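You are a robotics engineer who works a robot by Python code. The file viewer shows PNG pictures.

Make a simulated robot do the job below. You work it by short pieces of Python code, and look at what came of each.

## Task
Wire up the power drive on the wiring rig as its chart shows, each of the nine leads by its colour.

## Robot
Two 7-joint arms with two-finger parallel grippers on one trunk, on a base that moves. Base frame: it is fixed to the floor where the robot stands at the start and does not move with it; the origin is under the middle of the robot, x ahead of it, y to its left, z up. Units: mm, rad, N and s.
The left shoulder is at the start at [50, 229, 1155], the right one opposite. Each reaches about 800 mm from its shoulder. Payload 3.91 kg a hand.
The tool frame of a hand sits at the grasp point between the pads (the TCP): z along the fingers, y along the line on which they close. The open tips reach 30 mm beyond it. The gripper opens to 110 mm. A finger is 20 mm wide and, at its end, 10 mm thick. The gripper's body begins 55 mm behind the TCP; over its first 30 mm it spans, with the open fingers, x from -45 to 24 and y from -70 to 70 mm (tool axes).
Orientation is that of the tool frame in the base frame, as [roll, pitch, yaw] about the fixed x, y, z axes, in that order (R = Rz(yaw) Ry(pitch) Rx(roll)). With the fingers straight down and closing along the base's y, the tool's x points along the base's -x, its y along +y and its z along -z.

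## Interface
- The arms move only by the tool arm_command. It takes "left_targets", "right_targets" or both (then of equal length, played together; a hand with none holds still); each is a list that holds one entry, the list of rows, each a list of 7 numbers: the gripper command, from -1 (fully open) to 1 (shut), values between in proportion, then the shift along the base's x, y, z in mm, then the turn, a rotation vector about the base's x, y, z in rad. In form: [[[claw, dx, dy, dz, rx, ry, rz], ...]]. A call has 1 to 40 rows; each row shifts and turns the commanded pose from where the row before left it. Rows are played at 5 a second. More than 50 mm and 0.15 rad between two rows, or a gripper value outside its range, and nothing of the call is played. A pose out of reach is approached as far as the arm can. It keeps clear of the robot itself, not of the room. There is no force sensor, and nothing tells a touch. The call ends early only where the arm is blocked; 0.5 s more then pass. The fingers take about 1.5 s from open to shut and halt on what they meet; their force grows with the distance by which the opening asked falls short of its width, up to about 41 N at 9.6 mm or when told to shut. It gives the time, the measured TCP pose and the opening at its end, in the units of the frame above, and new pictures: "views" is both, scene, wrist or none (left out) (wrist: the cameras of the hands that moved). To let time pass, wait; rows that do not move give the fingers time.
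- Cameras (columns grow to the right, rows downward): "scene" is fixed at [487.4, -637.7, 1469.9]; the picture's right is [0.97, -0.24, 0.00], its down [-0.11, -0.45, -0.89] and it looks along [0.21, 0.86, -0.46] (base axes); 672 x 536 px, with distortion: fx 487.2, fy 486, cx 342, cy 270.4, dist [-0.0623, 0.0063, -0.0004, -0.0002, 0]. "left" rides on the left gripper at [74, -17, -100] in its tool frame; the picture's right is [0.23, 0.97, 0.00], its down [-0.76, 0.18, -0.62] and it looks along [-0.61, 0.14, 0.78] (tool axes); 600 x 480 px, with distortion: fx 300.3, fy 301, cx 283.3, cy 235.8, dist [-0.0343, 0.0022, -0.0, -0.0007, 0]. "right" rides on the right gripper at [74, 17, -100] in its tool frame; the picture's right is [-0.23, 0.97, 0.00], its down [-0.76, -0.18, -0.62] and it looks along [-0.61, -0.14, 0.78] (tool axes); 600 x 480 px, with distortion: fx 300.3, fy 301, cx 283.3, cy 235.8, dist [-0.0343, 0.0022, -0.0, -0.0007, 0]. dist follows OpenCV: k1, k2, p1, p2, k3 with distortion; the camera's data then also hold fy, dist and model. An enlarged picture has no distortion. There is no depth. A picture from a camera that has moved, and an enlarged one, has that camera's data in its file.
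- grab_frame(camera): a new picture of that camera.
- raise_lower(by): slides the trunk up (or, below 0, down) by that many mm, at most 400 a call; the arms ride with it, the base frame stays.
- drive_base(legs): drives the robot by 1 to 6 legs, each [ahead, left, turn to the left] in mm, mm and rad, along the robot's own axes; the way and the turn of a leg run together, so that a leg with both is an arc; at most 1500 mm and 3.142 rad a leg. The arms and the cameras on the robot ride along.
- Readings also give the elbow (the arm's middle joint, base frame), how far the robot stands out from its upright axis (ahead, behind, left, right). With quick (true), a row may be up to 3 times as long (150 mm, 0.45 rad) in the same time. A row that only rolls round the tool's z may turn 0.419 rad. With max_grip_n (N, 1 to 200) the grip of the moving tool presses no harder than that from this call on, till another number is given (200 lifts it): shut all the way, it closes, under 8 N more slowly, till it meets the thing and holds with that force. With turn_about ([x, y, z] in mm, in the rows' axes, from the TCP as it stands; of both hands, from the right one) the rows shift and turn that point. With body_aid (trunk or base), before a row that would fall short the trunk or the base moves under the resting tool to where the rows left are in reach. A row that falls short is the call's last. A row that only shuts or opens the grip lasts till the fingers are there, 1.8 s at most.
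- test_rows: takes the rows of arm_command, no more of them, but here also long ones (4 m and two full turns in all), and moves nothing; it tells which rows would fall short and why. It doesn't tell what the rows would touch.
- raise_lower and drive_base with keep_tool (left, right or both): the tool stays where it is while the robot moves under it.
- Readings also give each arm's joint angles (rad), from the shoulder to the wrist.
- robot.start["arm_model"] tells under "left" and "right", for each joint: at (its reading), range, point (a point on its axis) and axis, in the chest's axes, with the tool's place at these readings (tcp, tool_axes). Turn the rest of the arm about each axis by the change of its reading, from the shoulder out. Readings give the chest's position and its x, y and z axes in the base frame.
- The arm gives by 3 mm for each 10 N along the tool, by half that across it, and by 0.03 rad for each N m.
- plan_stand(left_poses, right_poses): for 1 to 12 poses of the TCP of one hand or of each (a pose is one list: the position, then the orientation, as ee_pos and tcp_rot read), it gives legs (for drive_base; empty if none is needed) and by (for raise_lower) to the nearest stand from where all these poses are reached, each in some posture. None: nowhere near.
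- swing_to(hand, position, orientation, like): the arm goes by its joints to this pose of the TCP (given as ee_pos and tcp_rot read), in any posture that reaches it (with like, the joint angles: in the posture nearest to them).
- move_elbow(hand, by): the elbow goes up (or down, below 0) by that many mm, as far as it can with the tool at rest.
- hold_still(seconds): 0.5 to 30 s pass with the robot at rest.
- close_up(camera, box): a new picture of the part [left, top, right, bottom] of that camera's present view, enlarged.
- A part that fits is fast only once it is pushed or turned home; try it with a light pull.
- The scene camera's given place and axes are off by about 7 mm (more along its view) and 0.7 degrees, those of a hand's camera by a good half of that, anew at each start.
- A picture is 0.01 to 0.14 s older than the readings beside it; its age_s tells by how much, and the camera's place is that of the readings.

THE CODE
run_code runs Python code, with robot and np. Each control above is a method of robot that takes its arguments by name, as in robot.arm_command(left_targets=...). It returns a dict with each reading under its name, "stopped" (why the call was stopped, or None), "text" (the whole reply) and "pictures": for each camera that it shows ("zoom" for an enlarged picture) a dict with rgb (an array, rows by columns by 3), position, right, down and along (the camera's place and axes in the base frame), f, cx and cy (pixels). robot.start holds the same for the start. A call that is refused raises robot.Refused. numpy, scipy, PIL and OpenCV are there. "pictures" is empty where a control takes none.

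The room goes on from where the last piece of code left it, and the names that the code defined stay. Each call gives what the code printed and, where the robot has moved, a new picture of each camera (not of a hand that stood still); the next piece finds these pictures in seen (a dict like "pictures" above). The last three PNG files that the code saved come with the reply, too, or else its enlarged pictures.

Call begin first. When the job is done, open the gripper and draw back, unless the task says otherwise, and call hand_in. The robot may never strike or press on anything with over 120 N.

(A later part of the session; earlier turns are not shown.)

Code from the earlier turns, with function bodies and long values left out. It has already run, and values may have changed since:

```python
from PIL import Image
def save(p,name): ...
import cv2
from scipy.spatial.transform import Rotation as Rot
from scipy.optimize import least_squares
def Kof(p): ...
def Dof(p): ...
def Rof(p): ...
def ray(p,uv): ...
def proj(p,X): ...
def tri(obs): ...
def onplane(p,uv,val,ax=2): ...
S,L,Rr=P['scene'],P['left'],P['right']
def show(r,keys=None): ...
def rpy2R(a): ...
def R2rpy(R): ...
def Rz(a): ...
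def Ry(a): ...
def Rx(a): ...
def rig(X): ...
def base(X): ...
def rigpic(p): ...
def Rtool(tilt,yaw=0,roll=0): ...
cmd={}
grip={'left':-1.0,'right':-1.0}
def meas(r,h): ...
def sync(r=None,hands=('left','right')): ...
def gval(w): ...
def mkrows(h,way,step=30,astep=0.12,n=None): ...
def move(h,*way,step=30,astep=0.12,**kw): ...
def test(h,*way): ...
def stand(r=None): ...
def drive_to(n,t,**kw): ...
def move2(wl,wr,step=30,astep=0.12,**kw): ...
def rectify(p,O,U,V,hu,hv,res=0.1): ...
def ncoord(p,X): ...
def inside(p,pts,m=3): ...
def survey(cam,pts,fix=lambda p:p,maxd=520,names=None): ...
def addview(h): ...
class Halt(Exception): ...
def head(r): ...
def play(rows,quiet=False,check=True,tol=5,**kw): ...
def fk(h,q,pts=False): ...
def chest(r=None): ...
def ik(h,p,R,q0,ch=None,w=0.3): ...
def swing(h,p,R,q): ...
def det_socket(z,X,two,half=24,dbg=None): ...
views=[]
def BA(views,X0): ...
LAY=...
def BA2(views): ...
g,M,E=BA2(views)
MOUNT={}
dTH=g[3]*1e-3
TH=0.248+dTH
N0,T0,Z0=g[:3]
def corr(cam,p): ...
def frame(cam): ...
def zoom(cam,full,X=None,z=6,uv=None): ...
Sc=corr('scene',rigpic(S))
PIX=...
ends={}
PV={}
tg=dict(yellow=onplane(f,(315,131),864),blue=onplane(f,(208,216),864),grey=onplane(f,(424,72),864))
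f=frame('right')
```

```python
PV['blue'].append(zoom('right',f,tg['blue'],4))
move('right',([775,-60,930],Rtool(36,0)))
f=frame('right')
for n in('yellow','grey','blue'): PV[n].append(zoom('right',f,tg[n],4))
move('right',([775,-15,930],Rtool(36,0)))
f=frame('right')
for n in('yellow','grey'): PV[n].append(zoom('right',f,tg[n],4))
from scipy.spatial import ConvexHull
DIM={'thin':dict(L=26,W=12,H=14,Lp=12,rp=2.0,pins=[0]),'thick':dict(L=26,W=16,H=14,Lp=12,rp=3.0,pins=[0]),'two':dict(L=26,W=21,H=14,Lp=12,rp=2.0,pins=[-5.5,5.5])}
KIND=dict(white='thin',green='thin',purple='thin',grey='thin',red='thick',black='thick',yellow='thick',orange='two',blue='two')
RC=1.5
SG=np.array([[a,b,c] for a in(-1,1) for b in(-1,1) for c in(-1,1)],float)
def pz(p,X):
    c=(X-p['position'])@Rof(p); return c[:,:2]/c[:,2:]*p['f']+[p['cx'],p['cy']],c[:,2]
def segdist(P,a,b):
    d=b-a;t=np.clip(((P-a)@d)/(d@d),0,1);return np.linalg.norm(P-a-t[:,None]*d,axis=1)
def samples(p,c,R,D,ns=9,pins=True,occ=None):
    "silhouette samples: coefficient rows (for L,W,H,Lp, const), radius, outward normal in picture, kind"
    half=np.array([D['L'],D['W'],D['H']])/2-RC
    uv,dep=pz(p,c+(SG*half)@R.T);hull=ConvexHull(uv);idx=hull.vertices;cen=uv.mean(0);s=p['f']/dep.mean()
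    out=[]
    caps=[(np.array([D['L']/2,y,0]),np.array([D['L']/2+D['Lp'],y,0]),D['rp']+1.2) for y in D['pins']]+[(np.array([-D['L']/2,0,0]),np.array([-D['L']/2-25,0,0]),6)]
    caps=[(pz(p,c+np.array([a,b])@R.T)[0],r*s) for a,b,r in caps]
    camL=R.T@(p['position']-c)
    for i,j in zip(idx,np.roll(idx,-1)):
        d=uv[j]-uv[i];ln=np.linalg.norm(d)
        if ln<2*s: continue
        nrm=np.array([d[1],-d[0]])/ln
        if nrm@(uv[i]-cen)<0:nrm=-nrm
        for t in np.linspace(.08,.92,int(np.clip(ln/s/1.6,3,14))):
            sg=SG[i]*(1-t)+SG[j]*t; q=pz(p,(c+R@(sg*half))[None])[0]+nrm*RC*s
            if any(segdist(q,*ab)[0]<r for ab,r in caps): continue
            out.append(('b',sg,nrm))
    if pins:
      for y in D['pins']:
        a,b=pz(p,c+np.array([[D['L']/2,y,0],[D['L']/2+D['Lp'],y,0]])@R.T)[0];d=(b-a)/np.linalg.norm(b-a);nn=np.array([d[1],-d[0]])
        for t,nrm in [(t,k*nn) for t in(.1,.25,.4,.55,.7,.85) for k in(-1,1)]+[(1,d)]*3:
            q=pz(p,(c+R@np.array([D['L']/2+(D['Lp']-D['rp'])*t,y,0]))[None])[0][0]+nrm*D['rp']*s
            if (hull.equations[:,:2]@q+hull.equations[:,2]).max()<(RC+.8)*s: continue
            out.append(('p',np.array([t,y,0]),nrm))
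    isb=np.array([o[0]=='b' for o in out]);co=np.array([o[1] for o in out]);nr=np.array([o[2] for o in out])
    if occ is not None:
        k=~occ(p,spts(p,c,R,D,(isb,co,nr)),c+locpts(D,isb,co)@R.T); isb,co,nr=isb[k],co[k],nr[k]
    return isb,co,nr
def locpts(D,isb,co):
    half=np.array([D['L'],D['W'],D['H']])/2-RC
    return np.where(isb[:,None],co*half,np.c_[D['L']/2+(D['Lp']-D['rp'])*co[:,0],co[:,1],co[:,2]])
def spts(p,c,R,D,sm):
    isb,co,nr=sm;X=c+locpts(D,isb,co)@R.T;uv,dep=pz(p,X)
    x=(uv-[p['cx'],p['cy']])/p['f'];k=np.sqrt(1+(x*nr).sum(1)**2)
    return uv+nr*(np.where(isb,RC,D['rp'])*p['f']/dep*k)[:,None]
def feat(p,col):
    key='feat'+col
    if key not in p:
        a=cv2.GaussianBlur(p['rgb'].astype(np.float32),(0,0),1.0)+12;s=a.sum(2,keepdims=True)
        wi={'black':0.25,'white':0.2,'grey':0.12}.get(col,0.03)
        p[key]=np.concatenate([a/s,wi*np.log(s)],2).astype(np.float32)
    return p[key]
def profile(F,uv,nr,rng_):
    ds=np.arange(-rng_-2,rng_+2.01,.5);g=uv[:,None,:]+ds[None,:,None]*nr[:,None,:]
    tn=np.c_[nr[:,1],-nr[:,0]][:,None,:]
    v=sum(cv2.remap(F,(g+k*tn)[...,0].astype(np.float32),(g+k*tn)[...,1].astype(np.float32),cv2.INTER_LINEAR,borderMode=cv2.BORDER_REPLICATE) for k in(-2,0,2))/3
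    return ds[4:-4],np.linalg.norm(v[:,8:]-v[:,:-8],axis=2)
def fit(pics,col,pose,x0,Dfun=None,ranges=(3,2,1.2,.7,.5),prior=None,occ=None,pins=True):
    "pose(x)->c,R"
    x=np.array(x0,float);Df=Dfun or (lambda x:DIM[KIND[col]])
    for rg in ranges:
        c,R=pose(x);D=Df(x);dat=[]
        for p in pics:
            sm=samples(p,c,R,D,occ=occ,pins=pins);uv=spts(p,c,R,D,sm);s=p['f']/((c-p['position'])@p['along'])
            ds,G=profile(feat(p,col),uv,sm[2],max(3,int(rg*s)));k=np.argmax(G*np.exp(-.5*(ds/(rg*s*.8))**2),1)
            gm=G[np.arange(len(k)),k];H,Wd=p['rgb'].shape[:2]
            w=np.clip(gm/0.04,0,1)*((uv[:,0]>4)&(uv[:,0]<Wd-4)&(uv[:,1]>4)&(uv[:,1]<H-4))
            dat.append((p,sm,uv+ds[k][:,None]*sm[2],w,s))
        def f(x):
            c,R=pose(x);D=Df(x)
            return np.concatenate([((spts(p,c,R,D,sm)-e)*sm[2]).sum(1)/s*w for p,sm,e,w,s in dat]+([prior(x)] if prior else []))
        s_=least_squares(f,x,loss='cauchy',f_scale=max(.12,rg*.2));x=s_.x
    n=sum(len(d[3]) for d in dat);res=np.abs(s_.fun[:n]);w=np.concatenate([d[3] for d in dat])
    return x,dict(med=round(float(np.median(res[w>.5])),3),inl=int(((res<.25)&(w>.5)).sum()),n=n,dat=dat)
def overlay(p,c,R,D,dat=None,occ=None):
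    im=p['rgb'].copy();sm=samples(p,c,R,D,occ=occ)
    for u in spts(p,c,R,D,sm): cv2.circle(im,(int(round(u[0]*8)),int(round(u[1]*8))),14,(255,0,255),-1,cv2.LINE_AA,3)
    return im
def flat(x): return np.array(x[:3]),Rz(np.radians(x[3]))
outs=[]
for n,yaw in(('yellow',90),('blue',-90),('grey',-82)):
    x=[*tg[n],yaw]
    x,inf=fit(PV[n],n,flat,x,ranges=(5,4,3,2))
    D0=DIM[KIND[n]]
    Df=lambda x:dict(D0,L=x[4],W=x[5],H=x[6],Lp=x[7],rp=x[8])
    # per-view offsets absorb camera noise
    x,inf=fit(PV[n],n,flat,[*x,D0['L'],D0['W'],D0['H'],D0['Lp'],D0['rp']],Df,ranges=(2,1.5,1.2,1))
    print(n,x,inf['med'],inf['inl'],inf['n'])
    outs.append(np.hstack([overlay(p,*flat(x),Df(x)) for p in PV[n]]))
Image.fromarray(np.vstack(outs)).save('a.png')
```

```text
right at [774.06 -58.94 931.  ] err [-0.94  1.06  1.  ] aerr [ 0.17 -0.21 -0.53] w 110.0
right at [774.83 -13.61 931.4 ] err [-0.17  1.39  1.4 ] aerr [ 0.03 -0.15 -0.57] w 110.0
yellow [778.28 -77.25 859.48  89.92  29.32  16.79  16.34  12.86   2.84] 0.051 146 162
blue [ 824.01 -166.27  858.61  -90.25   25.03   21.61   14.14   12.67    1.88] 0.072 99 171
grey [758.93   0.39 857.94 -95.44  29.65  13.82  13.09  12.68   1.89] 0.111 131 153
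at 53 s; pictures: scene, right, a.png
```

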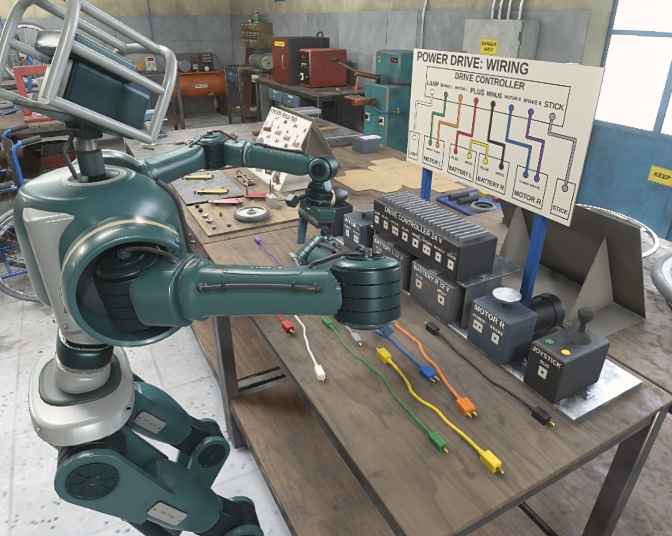

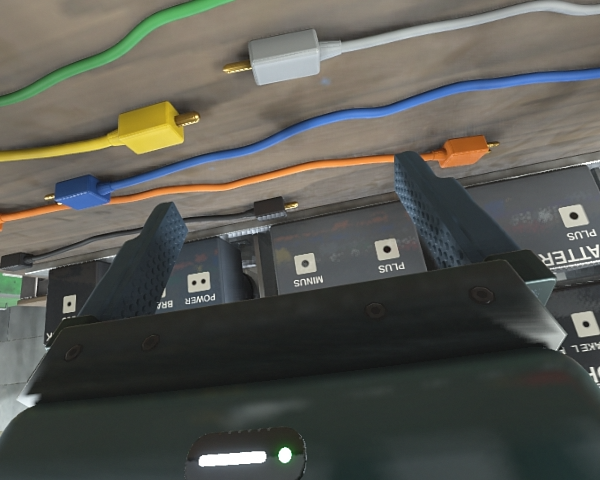

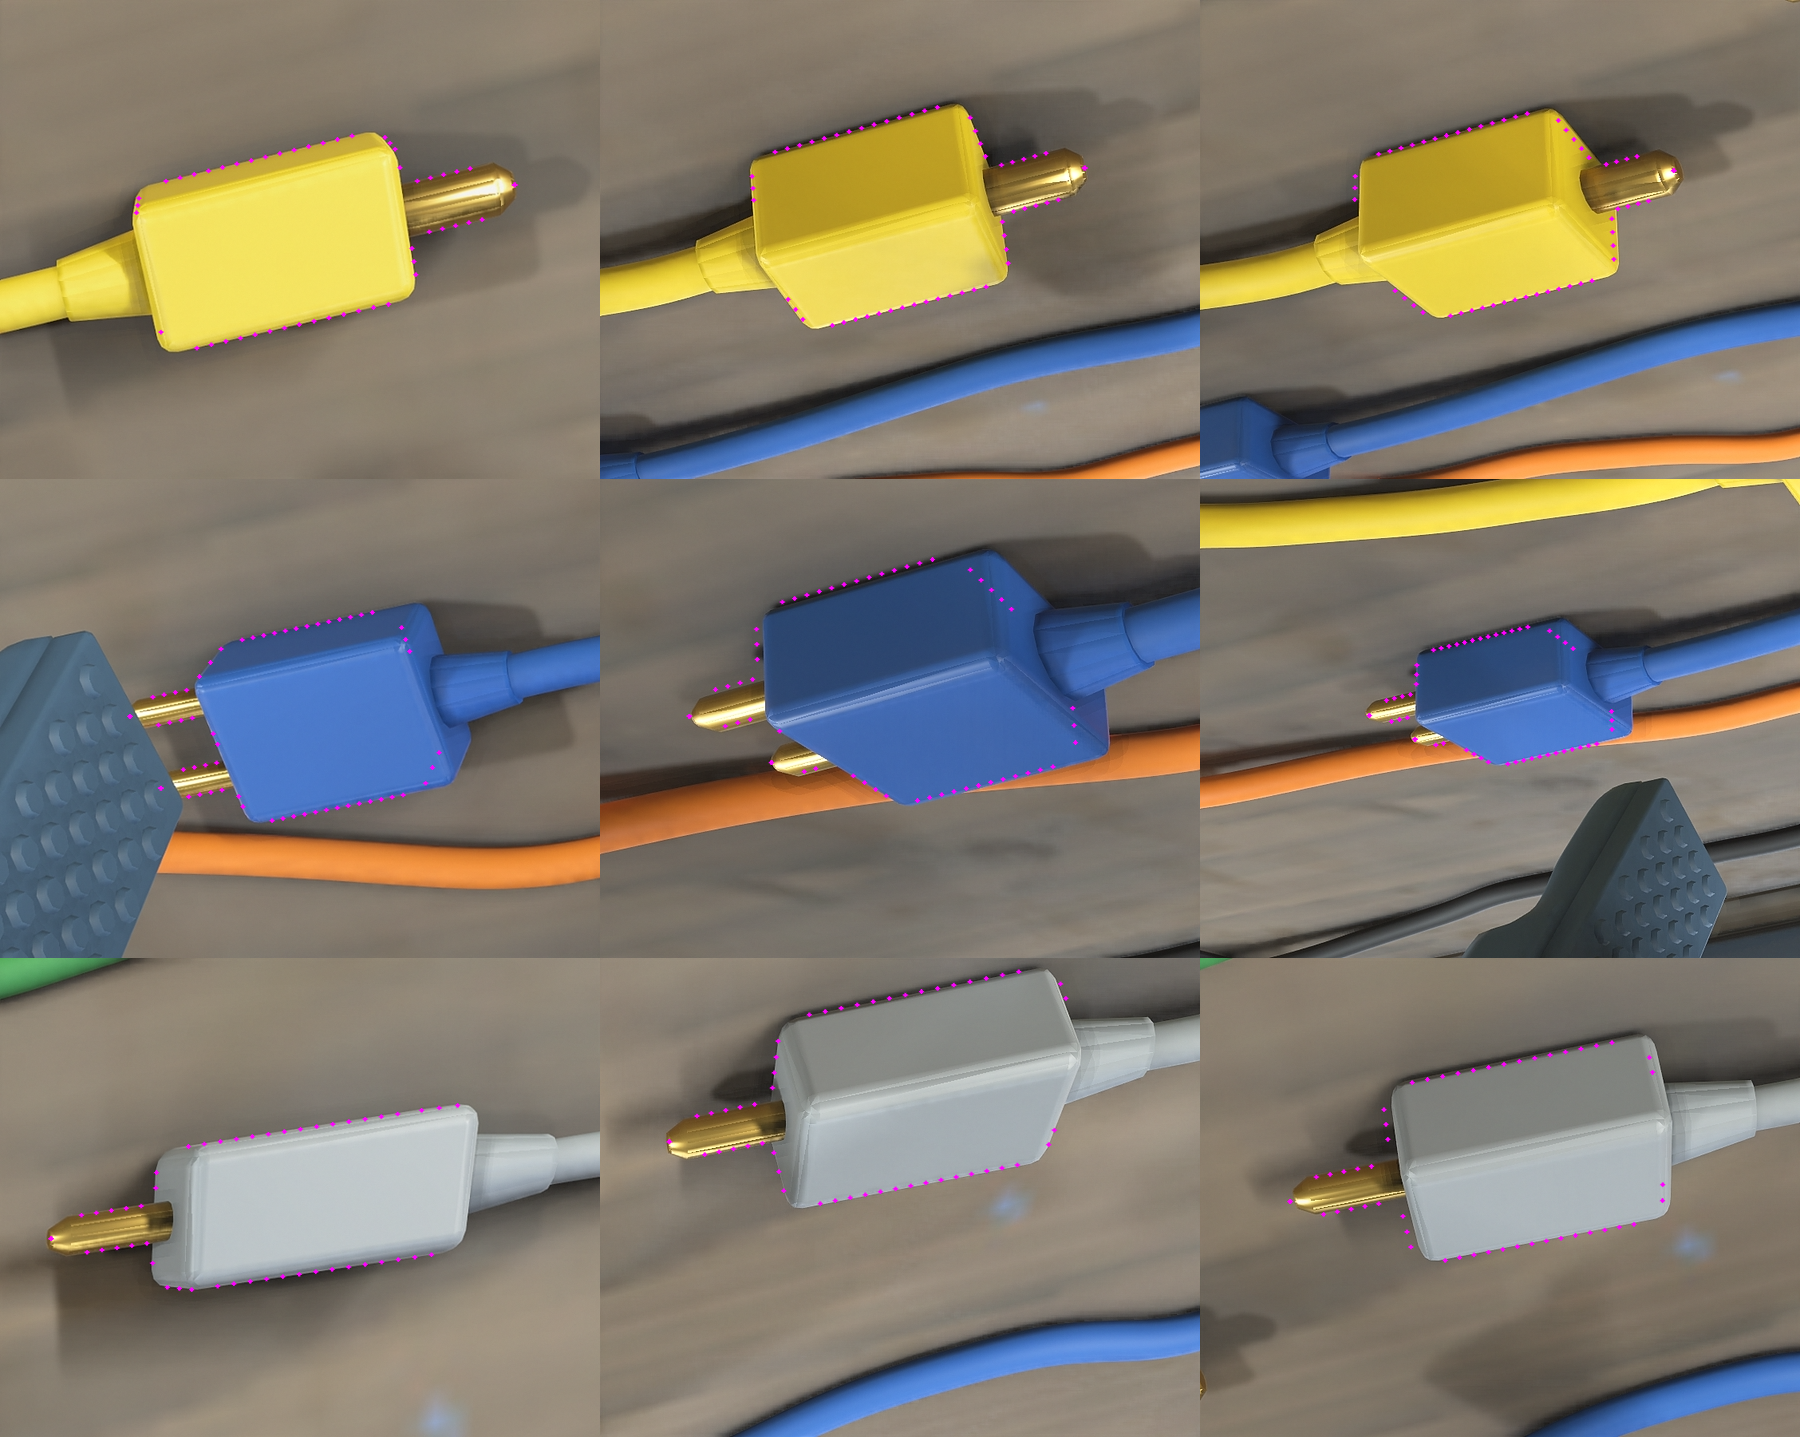

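```python
def dimfit(n,x0):
    D0=DIM[KIND[n]];pics=[dict(p) for p in PV[n]]
    x=np.array(x0,float)
    Df=lambda x:dict(D0,L=x[4],W=x[5],H=x[6],Lp=x[7],rp=x[8],pins=[0] if len(D0['pins'])==1 else [-x[9],x[9]])
    for it in range(3):
        x,inf=fit(pics,n,flat,x,Df,ranges=(2,1.5,1.2,1) if it==0 else (.8,.5))
        for p in pics:
            D=Df(x);c,R=flat(x);Rc=Rof(p)
            d,_=fit([p],n,lambda d:(c+Rc[:,:2]@d,R),[0,0],lambda d:D,ranges=(1.5,1,.6))
            p['position']=p['position']-Rc[:,:2]@d
    print(n,x,inf['med'],inf['inl'],inf['n'],'table',x[2]-x[6]/2)
dimfit('yellow',[778.28,-77.25,859.48,89.92,29.32,16.79,16.34,12.86,2.84,5.5])
dimfit('blue',[824.01,-163.8,858.61,-90.25,30,21.61,14.14,12.67,1.88,5.5])
dimfit('grey',[758.93,0.39,857.94,-95.44,29.65,13.82,13.09,12.68,1.89,5.5])
def setgrip(d,n=8,**kw):
    for h,w in d.items(): grip[h]=gval(w)
    return play({h:[[grip[h],0,0,0,0,0,0]]*n for h in d},check=False,**kw)
move2([([800,300,1000],Rtool(20))],[([800,-60,1000],Rtool(20))])
r=setgrip({'left':30,'right':30})
FP={}
for h in('left','right'):
    f=frame(h);p,R=meas(r,h);z=zoom(h,f,p+R@[0,0,15],3)
    q=dict(z);q['position']=MOUNT[h][0];q['right'],q['down'],q['along']=MOUNT[h][1].T
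    im=z['rgb'].copy();w=r[h+'_width']
    for s in(-1,1):
        pts=np.array([[10,s*w/2,-30],[10,s*w/2,30],[-10,s*w/2,30],[-10,s*w/2,-30]])
        cv2.polylines(im,[np.round(pz(q,pts)[0]*8).astype(np.int32)],False,(255,0,255),1,cv2.LINE_AA,3)
    FP[h]=(q,im,w)
Image.fromarray(np.hstack([FP[h][1] for h in FP])).save('a.png')
```

```text
yellow [778.28 -77.43 859.48  89.89  29.64  16.75  16.41  13.02   2.85   5.5 ] 0.005 162 162 table 851.2720628640714
blue [ 824.01 -164.    858.59  -90.14   29.37   21.56   14.01   13.04    1.87    5.5 ] 0.045 172 178 table 851.5850337643066
grey [758.94   0.41 857.92 -95.46  29.7   13.83  13.05  13.04   1.88   5.5 ] 0.003 155 155 table 851.3948256829262
left at [ 798.9   299.42 1000.7 ] err [-1.1  -0.58  0.7 ] aerr [-0.03  0.35  0.37] w 110.1
right at [ 800.    -59.42 1000.1 ] err [0.   0.58 0.1 ] aerr [-0.19 -0.22 -0.44] w 110.0
left at [ 799.19  299.34 1000.7 ] err [-0.81 -0.66  0.7 ] aerr [-0.03  0.35  0.37] w 29.8
right at [ 800.39  -59.53 1000.1 ] err [0.39 0.47 0.1 ] aerr [ 0.14  0.18 -0.43] w 30.1
at 57 s; pictures: scene, right, left, a.png
```

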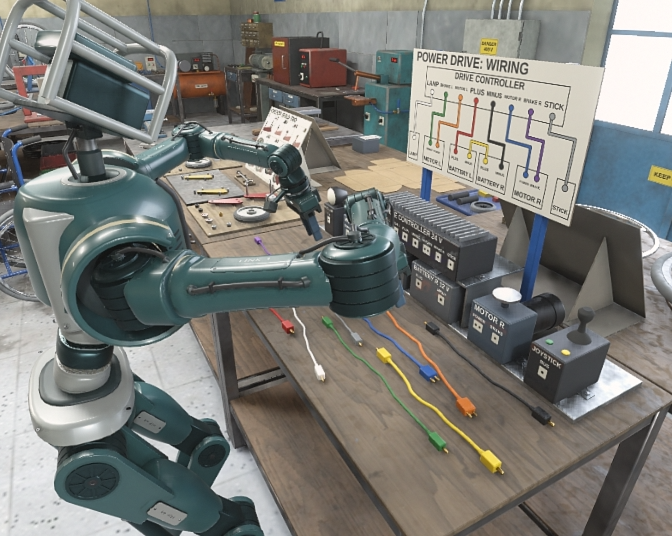

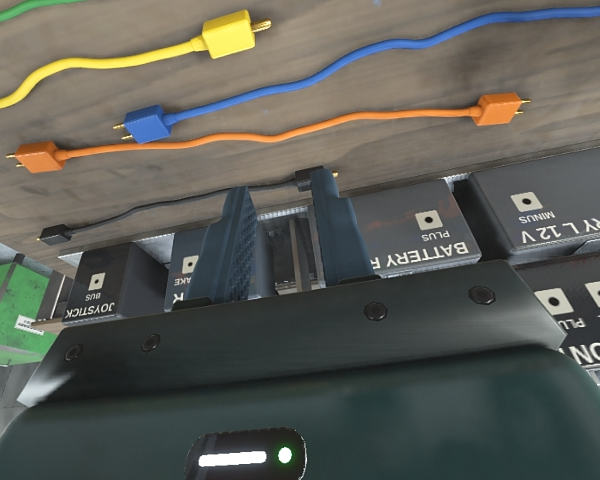

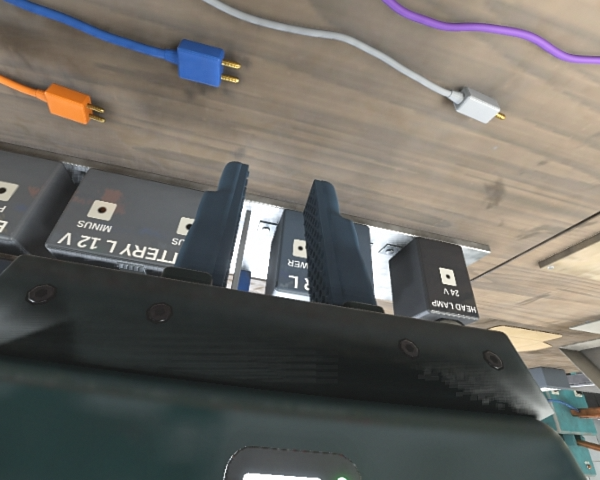

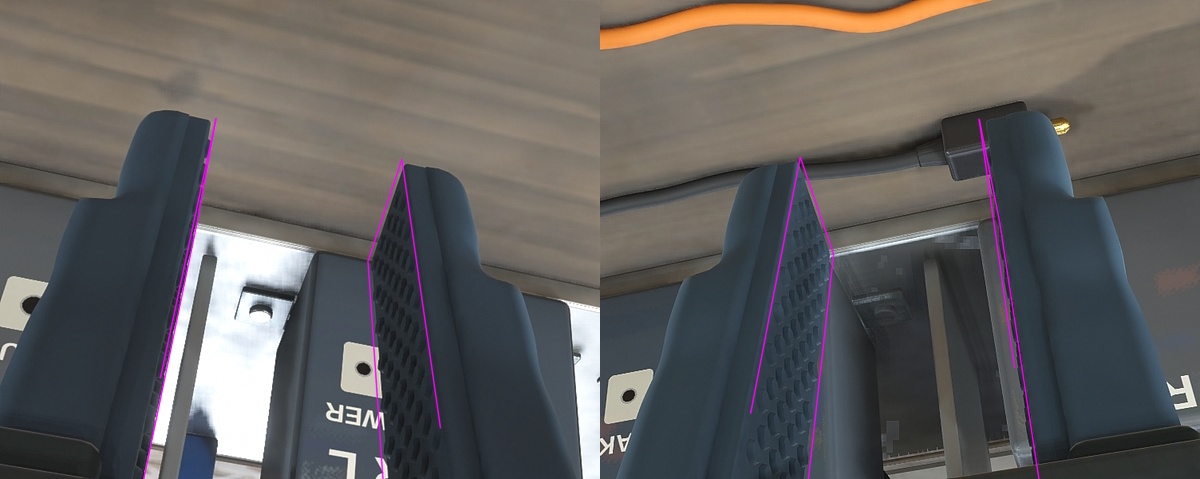

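```python
ZT=851.4
DIM={'thin':dict(L=29.7,W=13.83,H=13.05,Lp=13.04,rp=1.88,pins=[0]),'thick':dict(L=29.7,W=16.75,H=16.4,Lp=13.04,rp=2.85,pins=[0]),'two':dict(L=29.6,W=21.6,H=14.0,Lp=13.04,rp=1.87,pins=[-5.5,5.5])}
Q0=[1.6,0.6,-1.6,1.7,1.2,-1.3,1.2]
for zc in(1154,1230,1280):
  for n,t,yaw in[(780,160,90),(780,200,90),(780,280,90),(780,100,90),(640,200,90),(640,300,90),(880,200,90),(935,30,0),(935,150,0),(935,300,0)]:
    ch=(np.array([290,0,zc]),np.eye(3));z=880 if yaw else 930
    q,e,m=ik('left',[n,t,z],Rtool(30,yaw),Q0,ch)
    print(zc,n,t,yaw,q,round(e,1),round(m,2),'elbow',fk('left',q,True)[2][3]+ch[0])
```

```text
1154 780 160 90 [ 1.6   0.32 -1.96  1.46  1.42 -1.67  2.72] 0.0 0.28 elbow [ 640.46  307.89 1153.62]
1154 780 200 90 [ 1.59  0.43 -1.94  1.52  1.36 -1.67  2.68] 0.0 0.32 elbow [ 629.22  342.33 1150.88]
1154 780 280 90 [ 1.54  0.66 -1.88  1.59  1.24 -1.68  2.55] 0.0 0.33 elbow [ 596.82  403.23 1140.39]
1154 780 100 90 [ 1.59  0.14 -1.96  1.32  1.48 -1.68  2.76] 0.0 0.24 elbow [ 649.63  253.88 1151.45]
1154 640 200 90 [ 1.26  0.65 -1.61  2.08  1.18 -2.01  3.  ] 2.2 0.0 elbow [ 586.47  400.6  1074.61]
1154 640 300 90 [ 1.49  0.96 -1.87  2.17  1.15 -1.79  2.83] 0.0 0.17 elbow [ 532.38  471.87 1131.53]
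1154 880 200 90 [ 1.46  0.22 -1.78  0.92  1.23 -1.67  2.3 ] 0.0 0.34 elbow [ 644.61  277.37 1116.98]
1154 935 30 0 [ 1.39  0.16 -1.47  1.1   0.95 -1.26  1.  ] 0.0 0.56 elbow [ 644.8   258.48 1101.8 ]
1154 935 150 0 [ 1.35  0.48 -1.4   1.3   0.97 -1.23  0.87] 0.0 0.78 elbow [ 618.57  353.28 1095.28]
1154 935 300 0 [ 1.27  0.76 -1.26  1.31  1.07 -1.15  0.56] 0.0 0.86 elbow [ 568.58  429.04 1088.91]
1230 780 160 90 [ 1.32  0.3  -1.81  1.33  1.16 -1.69  2.68] 0.0 0.32 elbow [ 631.09  303.41 1151.09]
1230 780 200 90 [ 1.31  0.42 -1.78  1.39  1.12 -1.68  2.64] 0.0 0.33 elbow [ 620.32  336.64 1150.43]
1230 780 280 90 [ 1.26  0.62 -1.7   1.47  1.02 -1.66  2.51] 0.0 0.35 elbow [ 589.64  394.04 1146.69]
1230 780 100 90 [ 1.32  0.13 -1.81  1.19  1.21 -1.7   2.71] 0.0 0.29 elbow [ 638.92  249.46 1148.  ]
1230 640 200 90 [ 1.16  0.61 -1.74  1.96  1.03 -1.86  3.  ] 0.0 0.0 elbow [ 582.64  389.85 1121.6 ]
1230 640 300 90 [ 1.07  0.93 -1.63  2.04  0.89 -1.8   2.76] 0.0 0.21 elbow [ 516.55  464.9  1131.62]
1230 880 200 90 [ 1.24  0.14 -1.56  0.73  0.95 -1.61  2.23] 0.0 0.39 elbow [ 632.67  253.62 1128.83]
1230 935 30 0 [ 1.22  0.11 -1.39  1.    0.78 -1.17  0.97] 0.0 0.52 elbow [ 632.16  244.92 1125.65]
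1230 935 150 0 [ 1.15  0.42 -1.3   1.21  0.8  -1.15  0.84] 0.0 0.83 elbow [ 607.53  339.23 1116.97]
1230 935 300 0 [ 1.07  0.7  -1.15  1.22  0.93 -1.05  0.52] 0.0 0.95 elbow [ 562.76  413.89 1117.34]
1280 780 160 90 [ 1.12  0.27 -1.65  1.2   0.95 -1.69  2.61] 0.0 0.31 elbow [ 613.4   293.19 1147.21]
1280 780 200 90 [ 1.11  0.38 -1.62  1.27  0.92 -1.68  2.57] 0.0 0.33 elbow [ 603.97  325.7  1147.83]
1280 780 280 90 [ 1.06  0.58 -1.54  1.35  0.85 -1.64  2.45] 0.0 0.36 elbow [ 576.76  380.8  1148.09]
1280 780 100 90 [ 1.12  0.1  -1.65  1.06  0.97 -1.71  2.63] 0.0 0.3 elbow [ 619.12  238.65 1144.  ]
1280 640 200 90 [ 0.94  0.59 -1.61  1.84  0.82 -1.87  2.9 ] 0.0 0.1 elbow [ 556.62  383.8  1119.97]
1280 640 300 90 [ 0.78  0.87 -1.41  1.92  0.69 -1.79  2.66] 0.0 0.21 elbow [ 492.78  453.21 1128.72]
1280 880 200 90 [ 1.1   0.02 -1.34  0.48  0.69 -1.52  2.12] 0.0 0.42 elbow [ 619.25  216.28 1144.51]
1280 935 30 0 [ 1.12  0.06 -1.35  0.88  0.69 -1.08  0.94] 0.0 0.46 elbow [ 621.31  229.12 1148.22]
1280 935 150 0 [ 1.04  0.37 -1.23  1.11  0.7  -1.07  0.79] 0.0 0.77 elbow [ 598.14  323.73 1135.48]
1280 935 300 0 [ 0.96  0.63 -1.06  1.12  0.85 -0.98  0.47] 0.0 1.03 elbow [ 558.79  397.17 1137.35]
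at 57 s; pictures: none, as the robot has not moved
```

```python
print('table right edge',onplane(Sc,(500,490),ZT),onplane(Sc,(668,405),ZT),'front',onplane(Sc,(395,532),ZT),onplane(Sc,(203,246),ZT))
print('plate corner',onplane(Sc,(573,421),ZT))
TILT=27.
var={'left':1.,'right':1.}
_play=play; _sync=sync
def sync(r=None,hands=('left','right')):
    _sync(r,hands)
    for h in hands: var[h]=.6
def update(h,p,R,v,gr=.6):
    k=var[h]/(var[h]+v);var[h]*=1-k;p0,R0_=cmd[h]
    cmd[h]=(p0+k*(p-p0),Rot.from_rotvec(gr*Rot.from_matrix(R@R0_.T).as_rotvec()).as_matrix()@R0_)
def play(rows,free=True,**kw):
    d={h:np.abs(np.array(v)[:,1:4]).sum()*0.002+np.abs(np.array(v)[:,4:]).sum()*.4 for h,v in rows.items()}
    r=_play(rows,**kw)
    for h in rows:
        var[h]+=d[h]**2
        if free and d[h]>0.01: update(h,*meas(r,h),.5,.5)
    return r
def tool_from_cam(h,o,Rc):
    R=Rc@MOUNT[h][1].T; return o-R@MOUNT[h][0],R
def place(h,p,pose=None):
    t,R=pose or cmd[h];p['position']=t+R@MOUNT[h][0];p['right'],p['down'],p['along']=(R@MOUNT[h][1]).T;return p
def hframe(h,upd=True):
    f=frame(h)
    if upd: update(h,*tool_from_cam(h,f['position'],Rof(f)),.4,.5)
    return place(h,f)
def fingocc(h,w,pose=None):
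    t,R=pose or cmd[h]
    def occ(p,uv,X):
        m=np.zeros(len(uv),bool)
        # ray from camera to sample against finger boxes (tool frame)
        o=R.T@(p['position']-t);x=np.c_[(uv-[p['cx'],p['cy']])/p['f'],np.ones(len(uv))]@Rof(p).T@R
        x/=np.linalg.norm(x,axis=1)[:,None];dist=np.linalg.norm(X-p['position'],axis=1)
        for s in(-1,1):
            for lo,hi in(([-10.8,w/2+.3,-60],[10.8,w/2+11,30.8]),([-11,w/2+.3,-60],[11,w/2+19,2])):
                lo=np.array(lo);hi=np.array(hi)
                if s<0: lo[1],hi[1]=-hi[1],-lo[1]
                a=(lo-o)/x;b=(hi-o)/x;tn=np.minimum(a,b).max(1);tf=np.maximum(a,b).min(1)
                m|=(tn<tf)&(tn<dist+2)
        return m|((R.T@(X-t).T)[2]<-50)
    return occ
def coarse(p,col,c,yaw,rad=10,dy=8,occ=None):
    D=DIM[KIND[col]];F=feat(p,col);s=p['f']/((c-p['position'])@p['along'])
    Fb=cv2.GaussianBlur(F,(0,0),max(1,.3*s));gx=cv2.Sobel(Fb,cv2.CV_32F,1,0)/8;gy=cv2.Sobel(Fb,cv2.CV_32F,0,1)/8
    g=np.arange(-rad,rad+.1,.6);G=np.array([[a,b,0] for a in g for b in g]);best=(-1,)
    H,Wd=F.shape[:2]
    for y in yaw+np.arange(-dy,dy+.1,2):
        R=Rz(np.radians(y));sm=samples(p,c,R,D,occ=occ);X=c+locpts(D,sm[0],sm[1])@R.T;off=spts(p,c,R,D,sm)-pz(p,X)[0]
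        uv=pz(p,(X[None]+G[:,None]).reshape(-1,3))[0].reshape(len(G),-1,2)+off
        i=np.clip(np.round(uv[...,1]).astype(int),0,H-1);j=np.clip(np.round(uv[...,0]).astype(int),0,Wd-1)
        e=np.linalg.norm(gx[i,j]*sm[2][None,:,0,None]+gy[i,j]*sm[2][None,:,1,None],axis=2)*s
        sc=np.sqrt(np.minimum(e,.12)).mean(1);k=sc.argmax()
        if sc[k]>best[0]: best=(sc[k],c+G[k],y)
    return best
OV=[]
def flush(name='a.png',per=3):
    if not OV: return
    ims=[cv2.resize(i,(500,400),interpolation=cv2.INTER_AREA) for i in OV]
    per=min(per,len(ims))
    while len(ims)%per: ims.append(np.zeros_like(ims[0]))
    Image.fromarray(np.vstack([np.hstack(ims[i:i+per]) for i in range(0,len(ims),per)])).save(name);OV.clear()
def findplug(h,col,c,yaw,rad=8,dy=8,full=None):
    D=DIM[KIND[col]];c=np.array([c[0],c[1],ZT+D['H']/2]);f=full or hframe(h)
    dep=(c-f['position'])@f['along'];z=zoom(h,f,c,float(np.clip(600/(300*(50+2*rad+20)/dep),2,6)))
    occ=fingocc(h,(1-grip[h])*55)
    sc,c,yaw=coarse(z,col,c,yaw,rad,dy,occ)
    x,inf=fit([z],col,lambda x:(np.array([x[0],x[1],c[2]]),Rz(np.radians(x[2]))),[c[0],c[1],yaw],ranges=(1.5,1.2,.8,.6),occ=occ)
    c=np.array([x[0],x[1],c[2]]);print(h,col,'plug',c,round(x[2],1),'med',inf['med'],inf['inl'],'/',inf['n'])
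    OV.append(overlay(z,c,Rz(np.radians(x[2])),D,occ=occ));return c,x[2],inf
def grasp_pose(c,yaw,clear=1.5):
    a=np.radians(TILT);R=Rtool(TILT,yaw)
    tip=np.array([c[0],c[1],ZT+clear+10*np.sin(a)])+Rz(np.radians(yaw))@[14.85-4-10*np.cos(a),0,0]
    return tip-R@[0,0,30],R
def up(pose,dz): return pose[0]+[0,0,dz],pose[1]
def back(pose,d): return pose[0]-pose[1]@[0,0,d],pose[1]
r=robot.raise_lower(by=60);print(head(r));sync()
drive_to(288,20)
print(cmd)
```

```text
table right edge [ 758.21 -431.83  851.4 ] [1166.37 -452.86  851.4 ] front [ 582.26 -412.14  851.4 ] [593.59 644.74 851.4 ]
plate corner [ 975.06 -390.04  851.4 ]

stand [287.49  18.01   0.17]
{'left': (array([ 786.15,  209.06, 1061.  ]), array([[-0.94, -0.03,  0.34],
       [-0.03,  1.  ,  0.01],
       [-0.34, -0.  , -0.94]])), 'right': (array([ 794.59, -148.63, 1060.6 ]), array([[-0.94, -0.01,  0.34],
       [-0.01,  1.  ,  0.  ],
       [-0.34,  0.  , -0.94]]))}
at 61 s; pictures: scene, right, left
```

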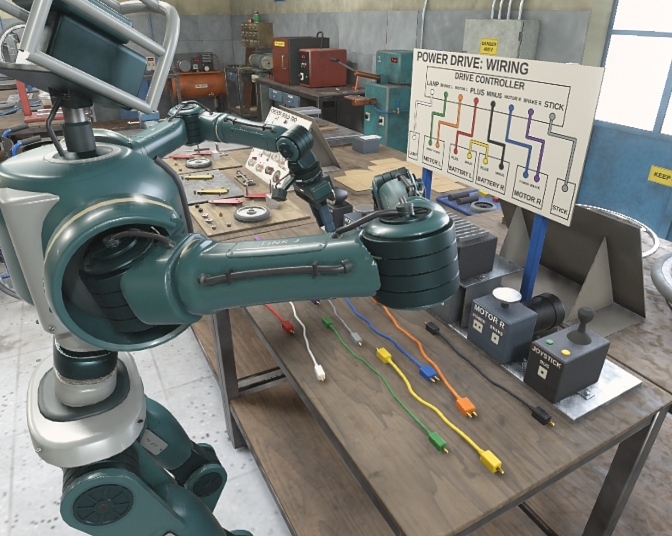

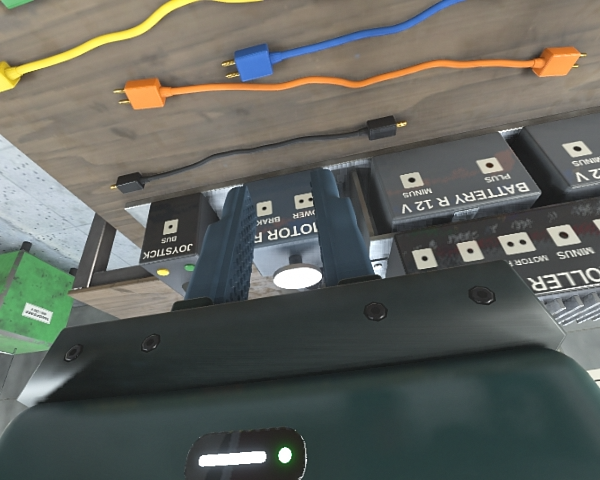

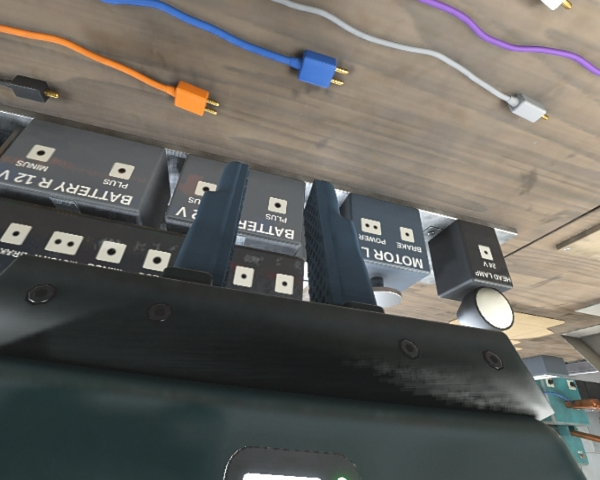

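```python
move('right',([740,-330,1120],Rtool(20,0)))
move('left',([800,150,1000],Rtool(TILT,45)),([820,140,940],Rtool(TILT,80)))
f=frame('scene');t,R=cmd['left'];z=zoom('scene',f,t-R@[0,0,70],4)
im=z['rgb'].copy()
def drawbox(im,p,t,R,lo,hi,col=(255,0,255)):
    lo=np.array(lo,float);hi=np.array(hi,float);V=(lo+hi)/2+SG*(hi-lo)/2;uv=pz(p,t+V@R.T)[0]
    for i in range(8):
        for j in range(i):
            if np.abs(SG[i]-SG[j]).sum()==2: cv2.line(im,tuple(np.round(uv[i]).astype(int).tolist()),tuple(np.round(uv[j]).astype(int).tolist()),col,1,cv2.LINE_AA)
drawbox(im,z,t,R,[-45,-70,-85],[24,70,-55]);drawbox(im,z,t,R,[-10,15,-55],[10,25,30],(255,255,0))
Image.fromarray(np.hstack([z['rgb'],im])).save('a.png')
c,yaw,inf=findplug('left','orange',[890,120],80);flush('b.png')
```

```text
right at [ 740.93 -330.55 1119.6 ] err [ 0.93 -0.55 -0.4 ] aerr [0.3  0.12 0.26] w 30.1
left at [819.5  139.55 939.2 ] err [-0.5  -0.45 -0.8 ] aerr [-0.06  0.09 -0.05] w 29.8
left orange plug [890.94 122.38 858.4 ] 80.9 med 0.074 59 / 59
at 66 s; pictures: scene, right, left, a.png, b.png
```

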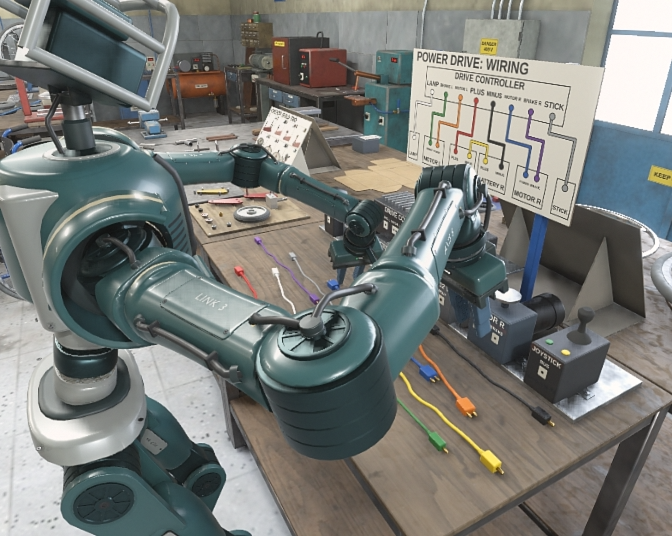

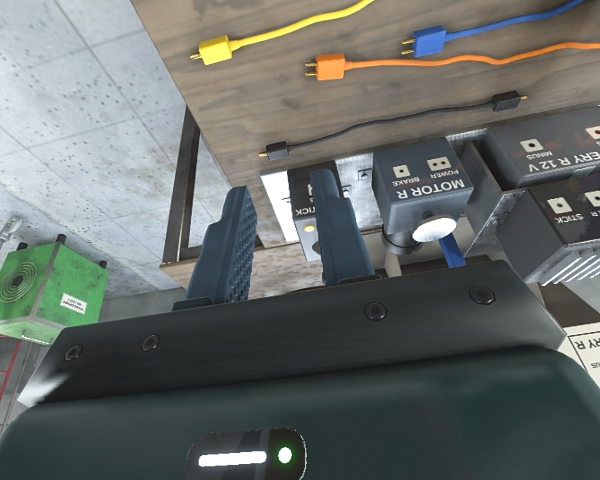

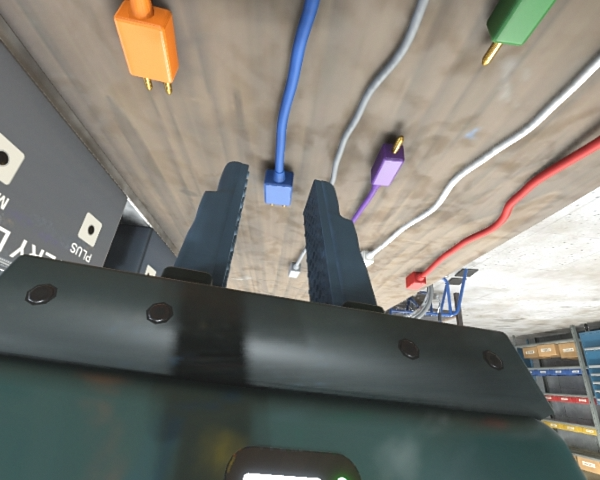

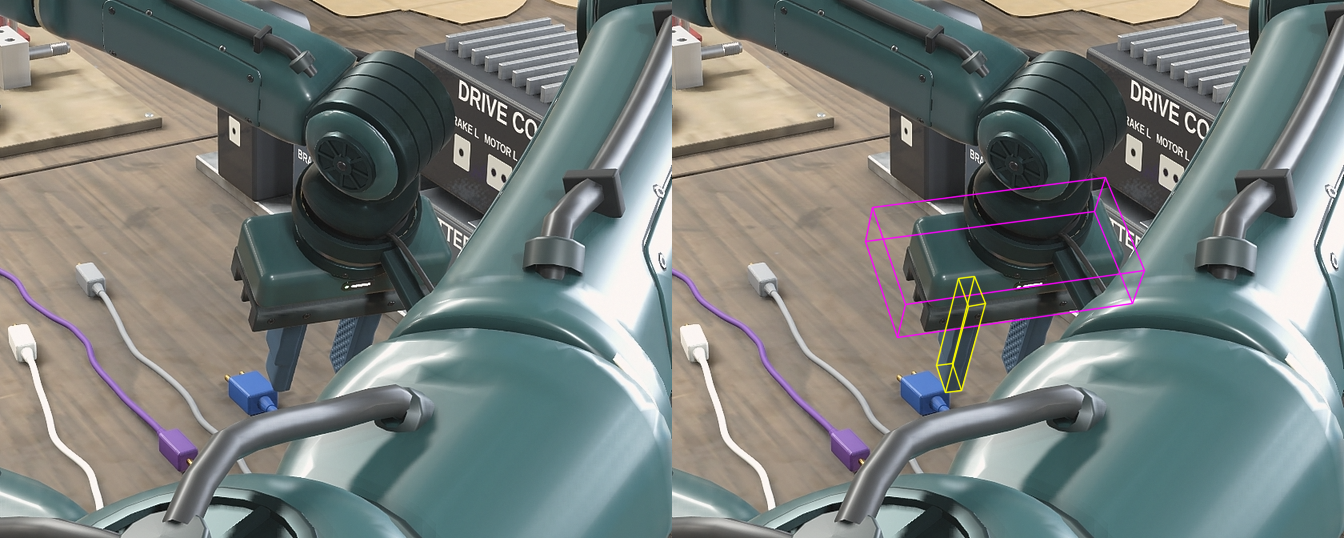

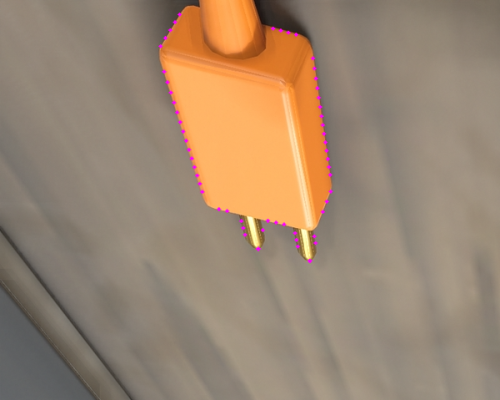

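```python
HOLD={}
def approach(h,col,c,yaw,gap=14,hover=28):
    D=DIM[KIND[col]];grip[h]=gval(D['W']+gap)
    move(h,up(grasp_pose(c,yaw),hover),quiet=True)
    c,yaw,inf=findplug(h,col,c,yaw,rad=5,dy=4);return c,yaw,inf
def inhand(h,col,ref=None,sig=(1.5,.7,.4,1.5,3,1.5),verbose=True,f=None):
    "plug pose in the tool frame; ref=(c,R) in tool frame"
    c0,R0_=ref or HOLD[h][1:];I=(np.zeros(3),np.eye(3));D=DIM[KIND[col]]
    f=place(h,dict(f) if f else frame(h),I);z=zoom(h,f,c0,4.5);occ=fingocc(h,D['W']-.5,I)
    pose=lambda x:(c0+R0_@x[:3],R0_@Rot.from_rotvec(np.radians(x[3:])).as_matrix())
    x,inf=fit([z],col,pose,np.zeros(6),ranges=(2,1.5,1,.7,.5),prior=lambda x:x/np.array(sig)*.15,occ=occ)
    c,R=pose(x);OV.append(overlay(z,c,R,D,occ=occ))
    Rn=Rtool(TILT).T;e=np.degrees(Rot.from_matrix(Rn.T@R).as_rotvec())
    if verbose: print(h,col,'in hand',c,'ang',e,'change',x,'med',inf['med'],inf['inl'],'/',inf['n'])
    HOLD[h]=(col,c,R);return x,inf
def grab(h,col,c,yaw):
    D=DIM[KIND[col]]
    move(h,up(grasp_pose(c,yaw),8),step=10,quiet=True)
    c,yaw,inf=findplug(h,col,c,yaw,rad=1.2,dy=0);OV.pop()
    move(h,grasp_pose(c,yaw),step=4,quiet=True)
    c,yaw,inf=findplug(h,col,c,yaw,rad=1.2,dy=0)
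    t,R=cmd[h];ct=R.T@(c-t);print('before closing, in tool',ct)
    grip[h]=gval(D['W']+1);play({h:[[grip[h],0,0,0,0,0,0]]*2},check=False,quiet=True)
    grip[h]=1.;r=play({h:[[1.,0,0,0,0,0,0]]*3},check=False)
    ct[1]=0;inhand(h,col,(ct,Rtool(TILT).T))
    return r
c,yaw,inf=approach('left','orange',c,yaw);flush()
```

```text
left orange plug [891.3  121.42 858.4 ] 81.2 med 0.063 45 / 49
at 67 s; pictures: scene, left, a.png
```

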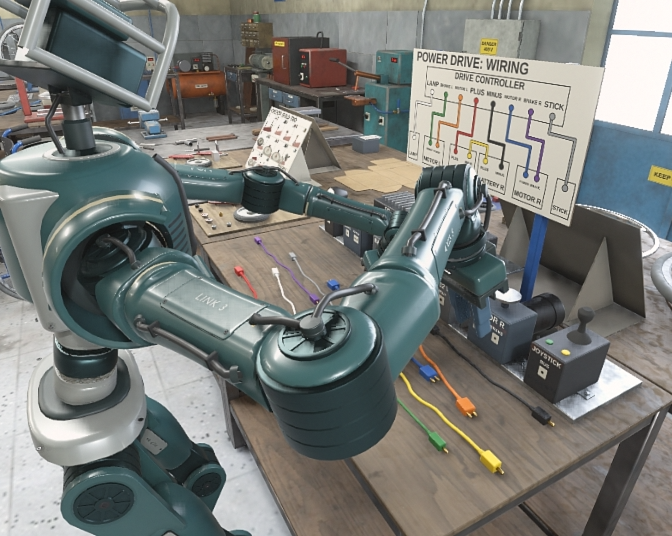

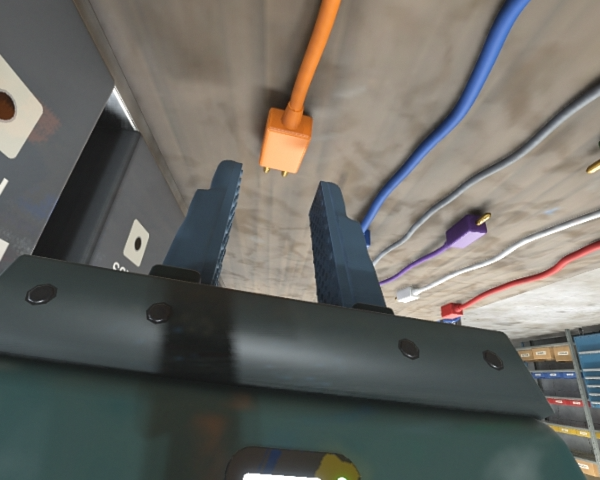

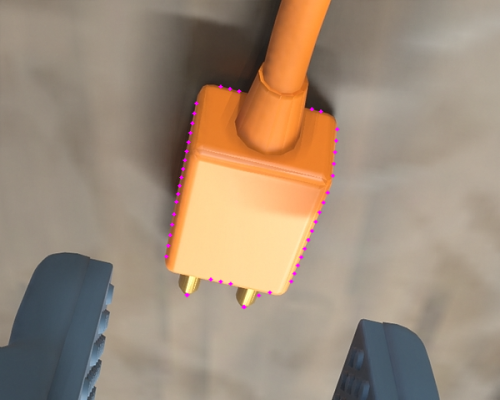

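```python
r=grab('left','orange',c,yaw);flush()
```

```text
left orange plug [891.45 120.1  858.4 ] 81.4 med 0.055 38 / 42
left orange plug [890.95 120.25 858.4 ] 81.2 med 0.069 35 / 42
before closing, in tool [ 1.2   0.45 28.2 ]
left at [889.59 108.18 883.6 ] err [ 0.02 -0.33 -0.43] aerr [ 0.03 -0.02  0.04] w 21.0
left orange in hand [ 0.92 -0.19 28.17] ang [0.56 0.74 0.16] change [ 0.23 -0.19  0.15  0.56  0.74  0.16] med 0.02 24 / 27
at 70 s; pictures: scene, left, a.png
```

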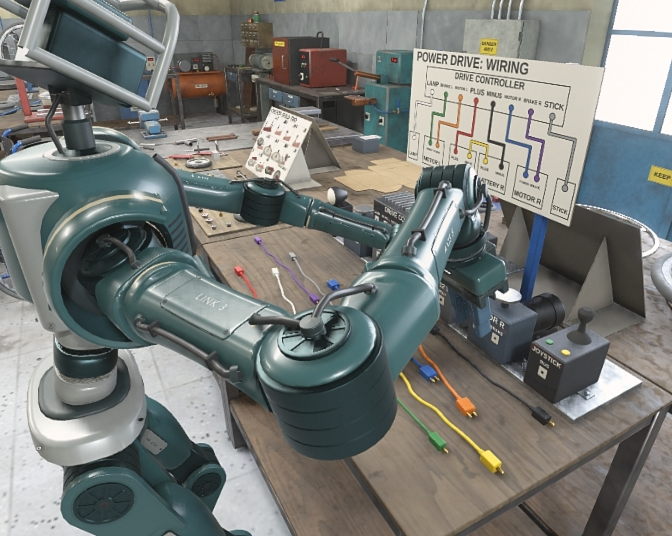

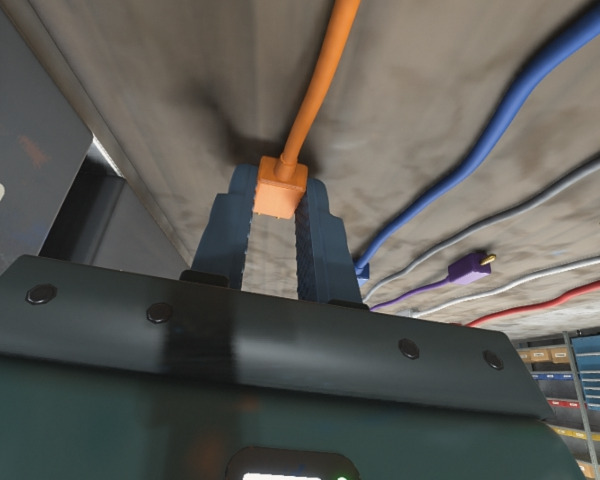

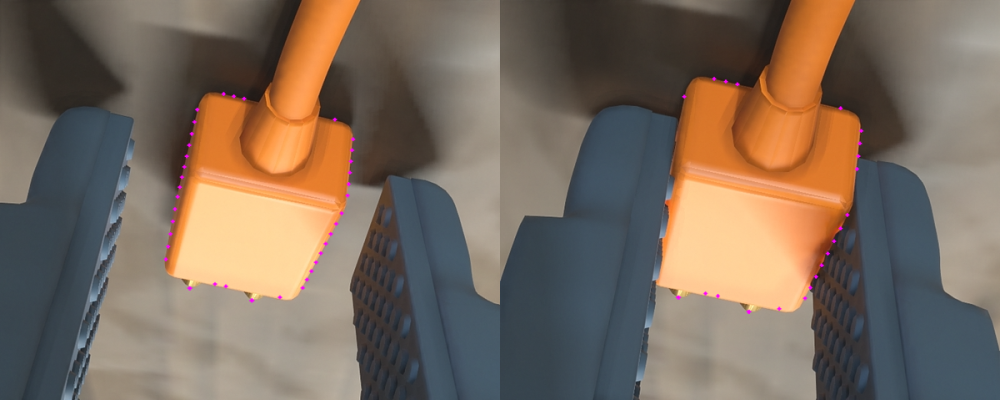

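```python
def plugpose(h):
    col,c,R=HOLD[h];t,Rt=cmd[h];return t+Rt@c,Rt@R
def toolfor(h,c,Rp):
    col,ct,R=HOLD[h];Rt=Rp@R.T;return np.array(c,float)-Rt@ct,Rt
def Rp(yaw,pitch=0): return Rz(np.radians(yaw))@Ry(np.radians(pitch))
c,R=plugpose('left');print(c)
move('left',toolfor('left',c+[0,0,15],R),toolfor('left',[882,200,873],Rp(90)),toolfor('left',[875,370,873],Rp(90)),step=20)
inhand('left','orange');flush()
```

```text
[891.62 120.38 858.55]
left at [873.55 358.31 898.  ] err [-0.98  0.6  -0.36] aerr [ 0.33  0.13 -0.01] w 21.0
left orange in hand [ 0.88 -0.24 28.22] ang [0.68 0.84 0.16] change [ 0.06 -0.05 -0.02  0.12  0.1  -0.  ] med 0.044 25 / 28
at 74 s; pictures: scene, left, a.png
```

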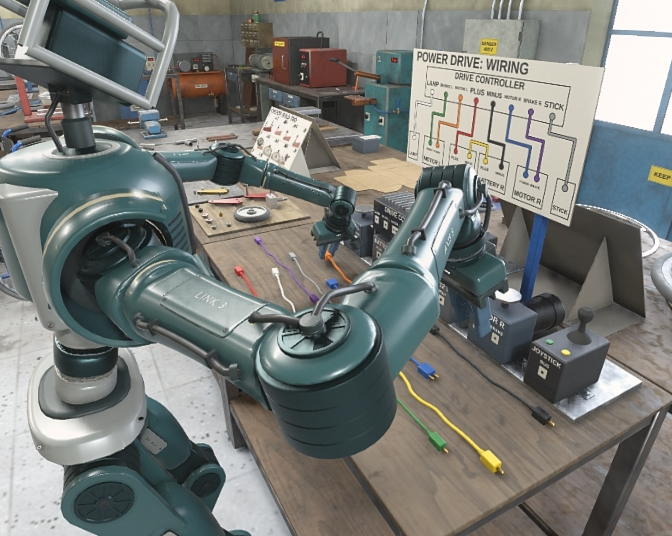

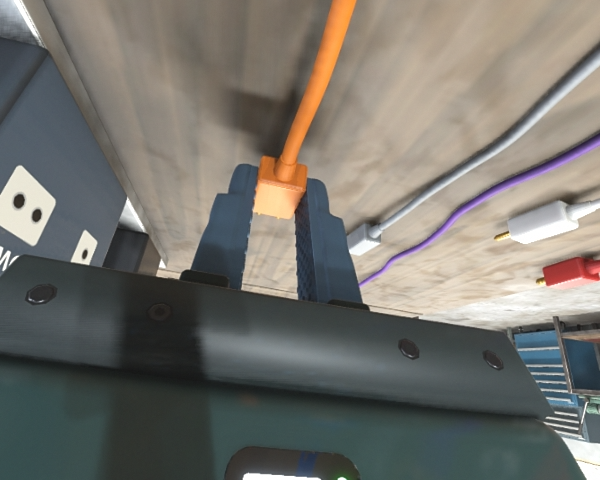

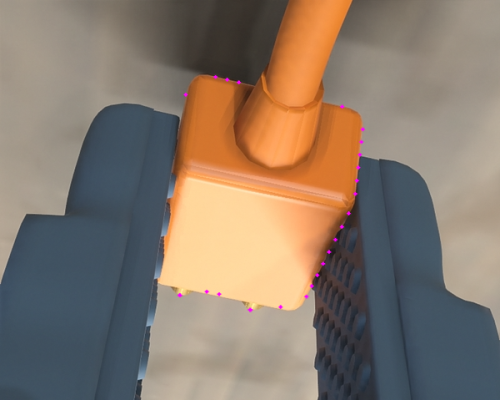

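```python
drive_to(288,265)
print(plugpose('left')[0],cmd['right'][0])
```

```text
stand [288.94 268.56  -0.46]
[878.7  616.48 873.09] [ 741.61  -84.45 1120.4 ]
at 77 s; pictures: scene, right, left
```

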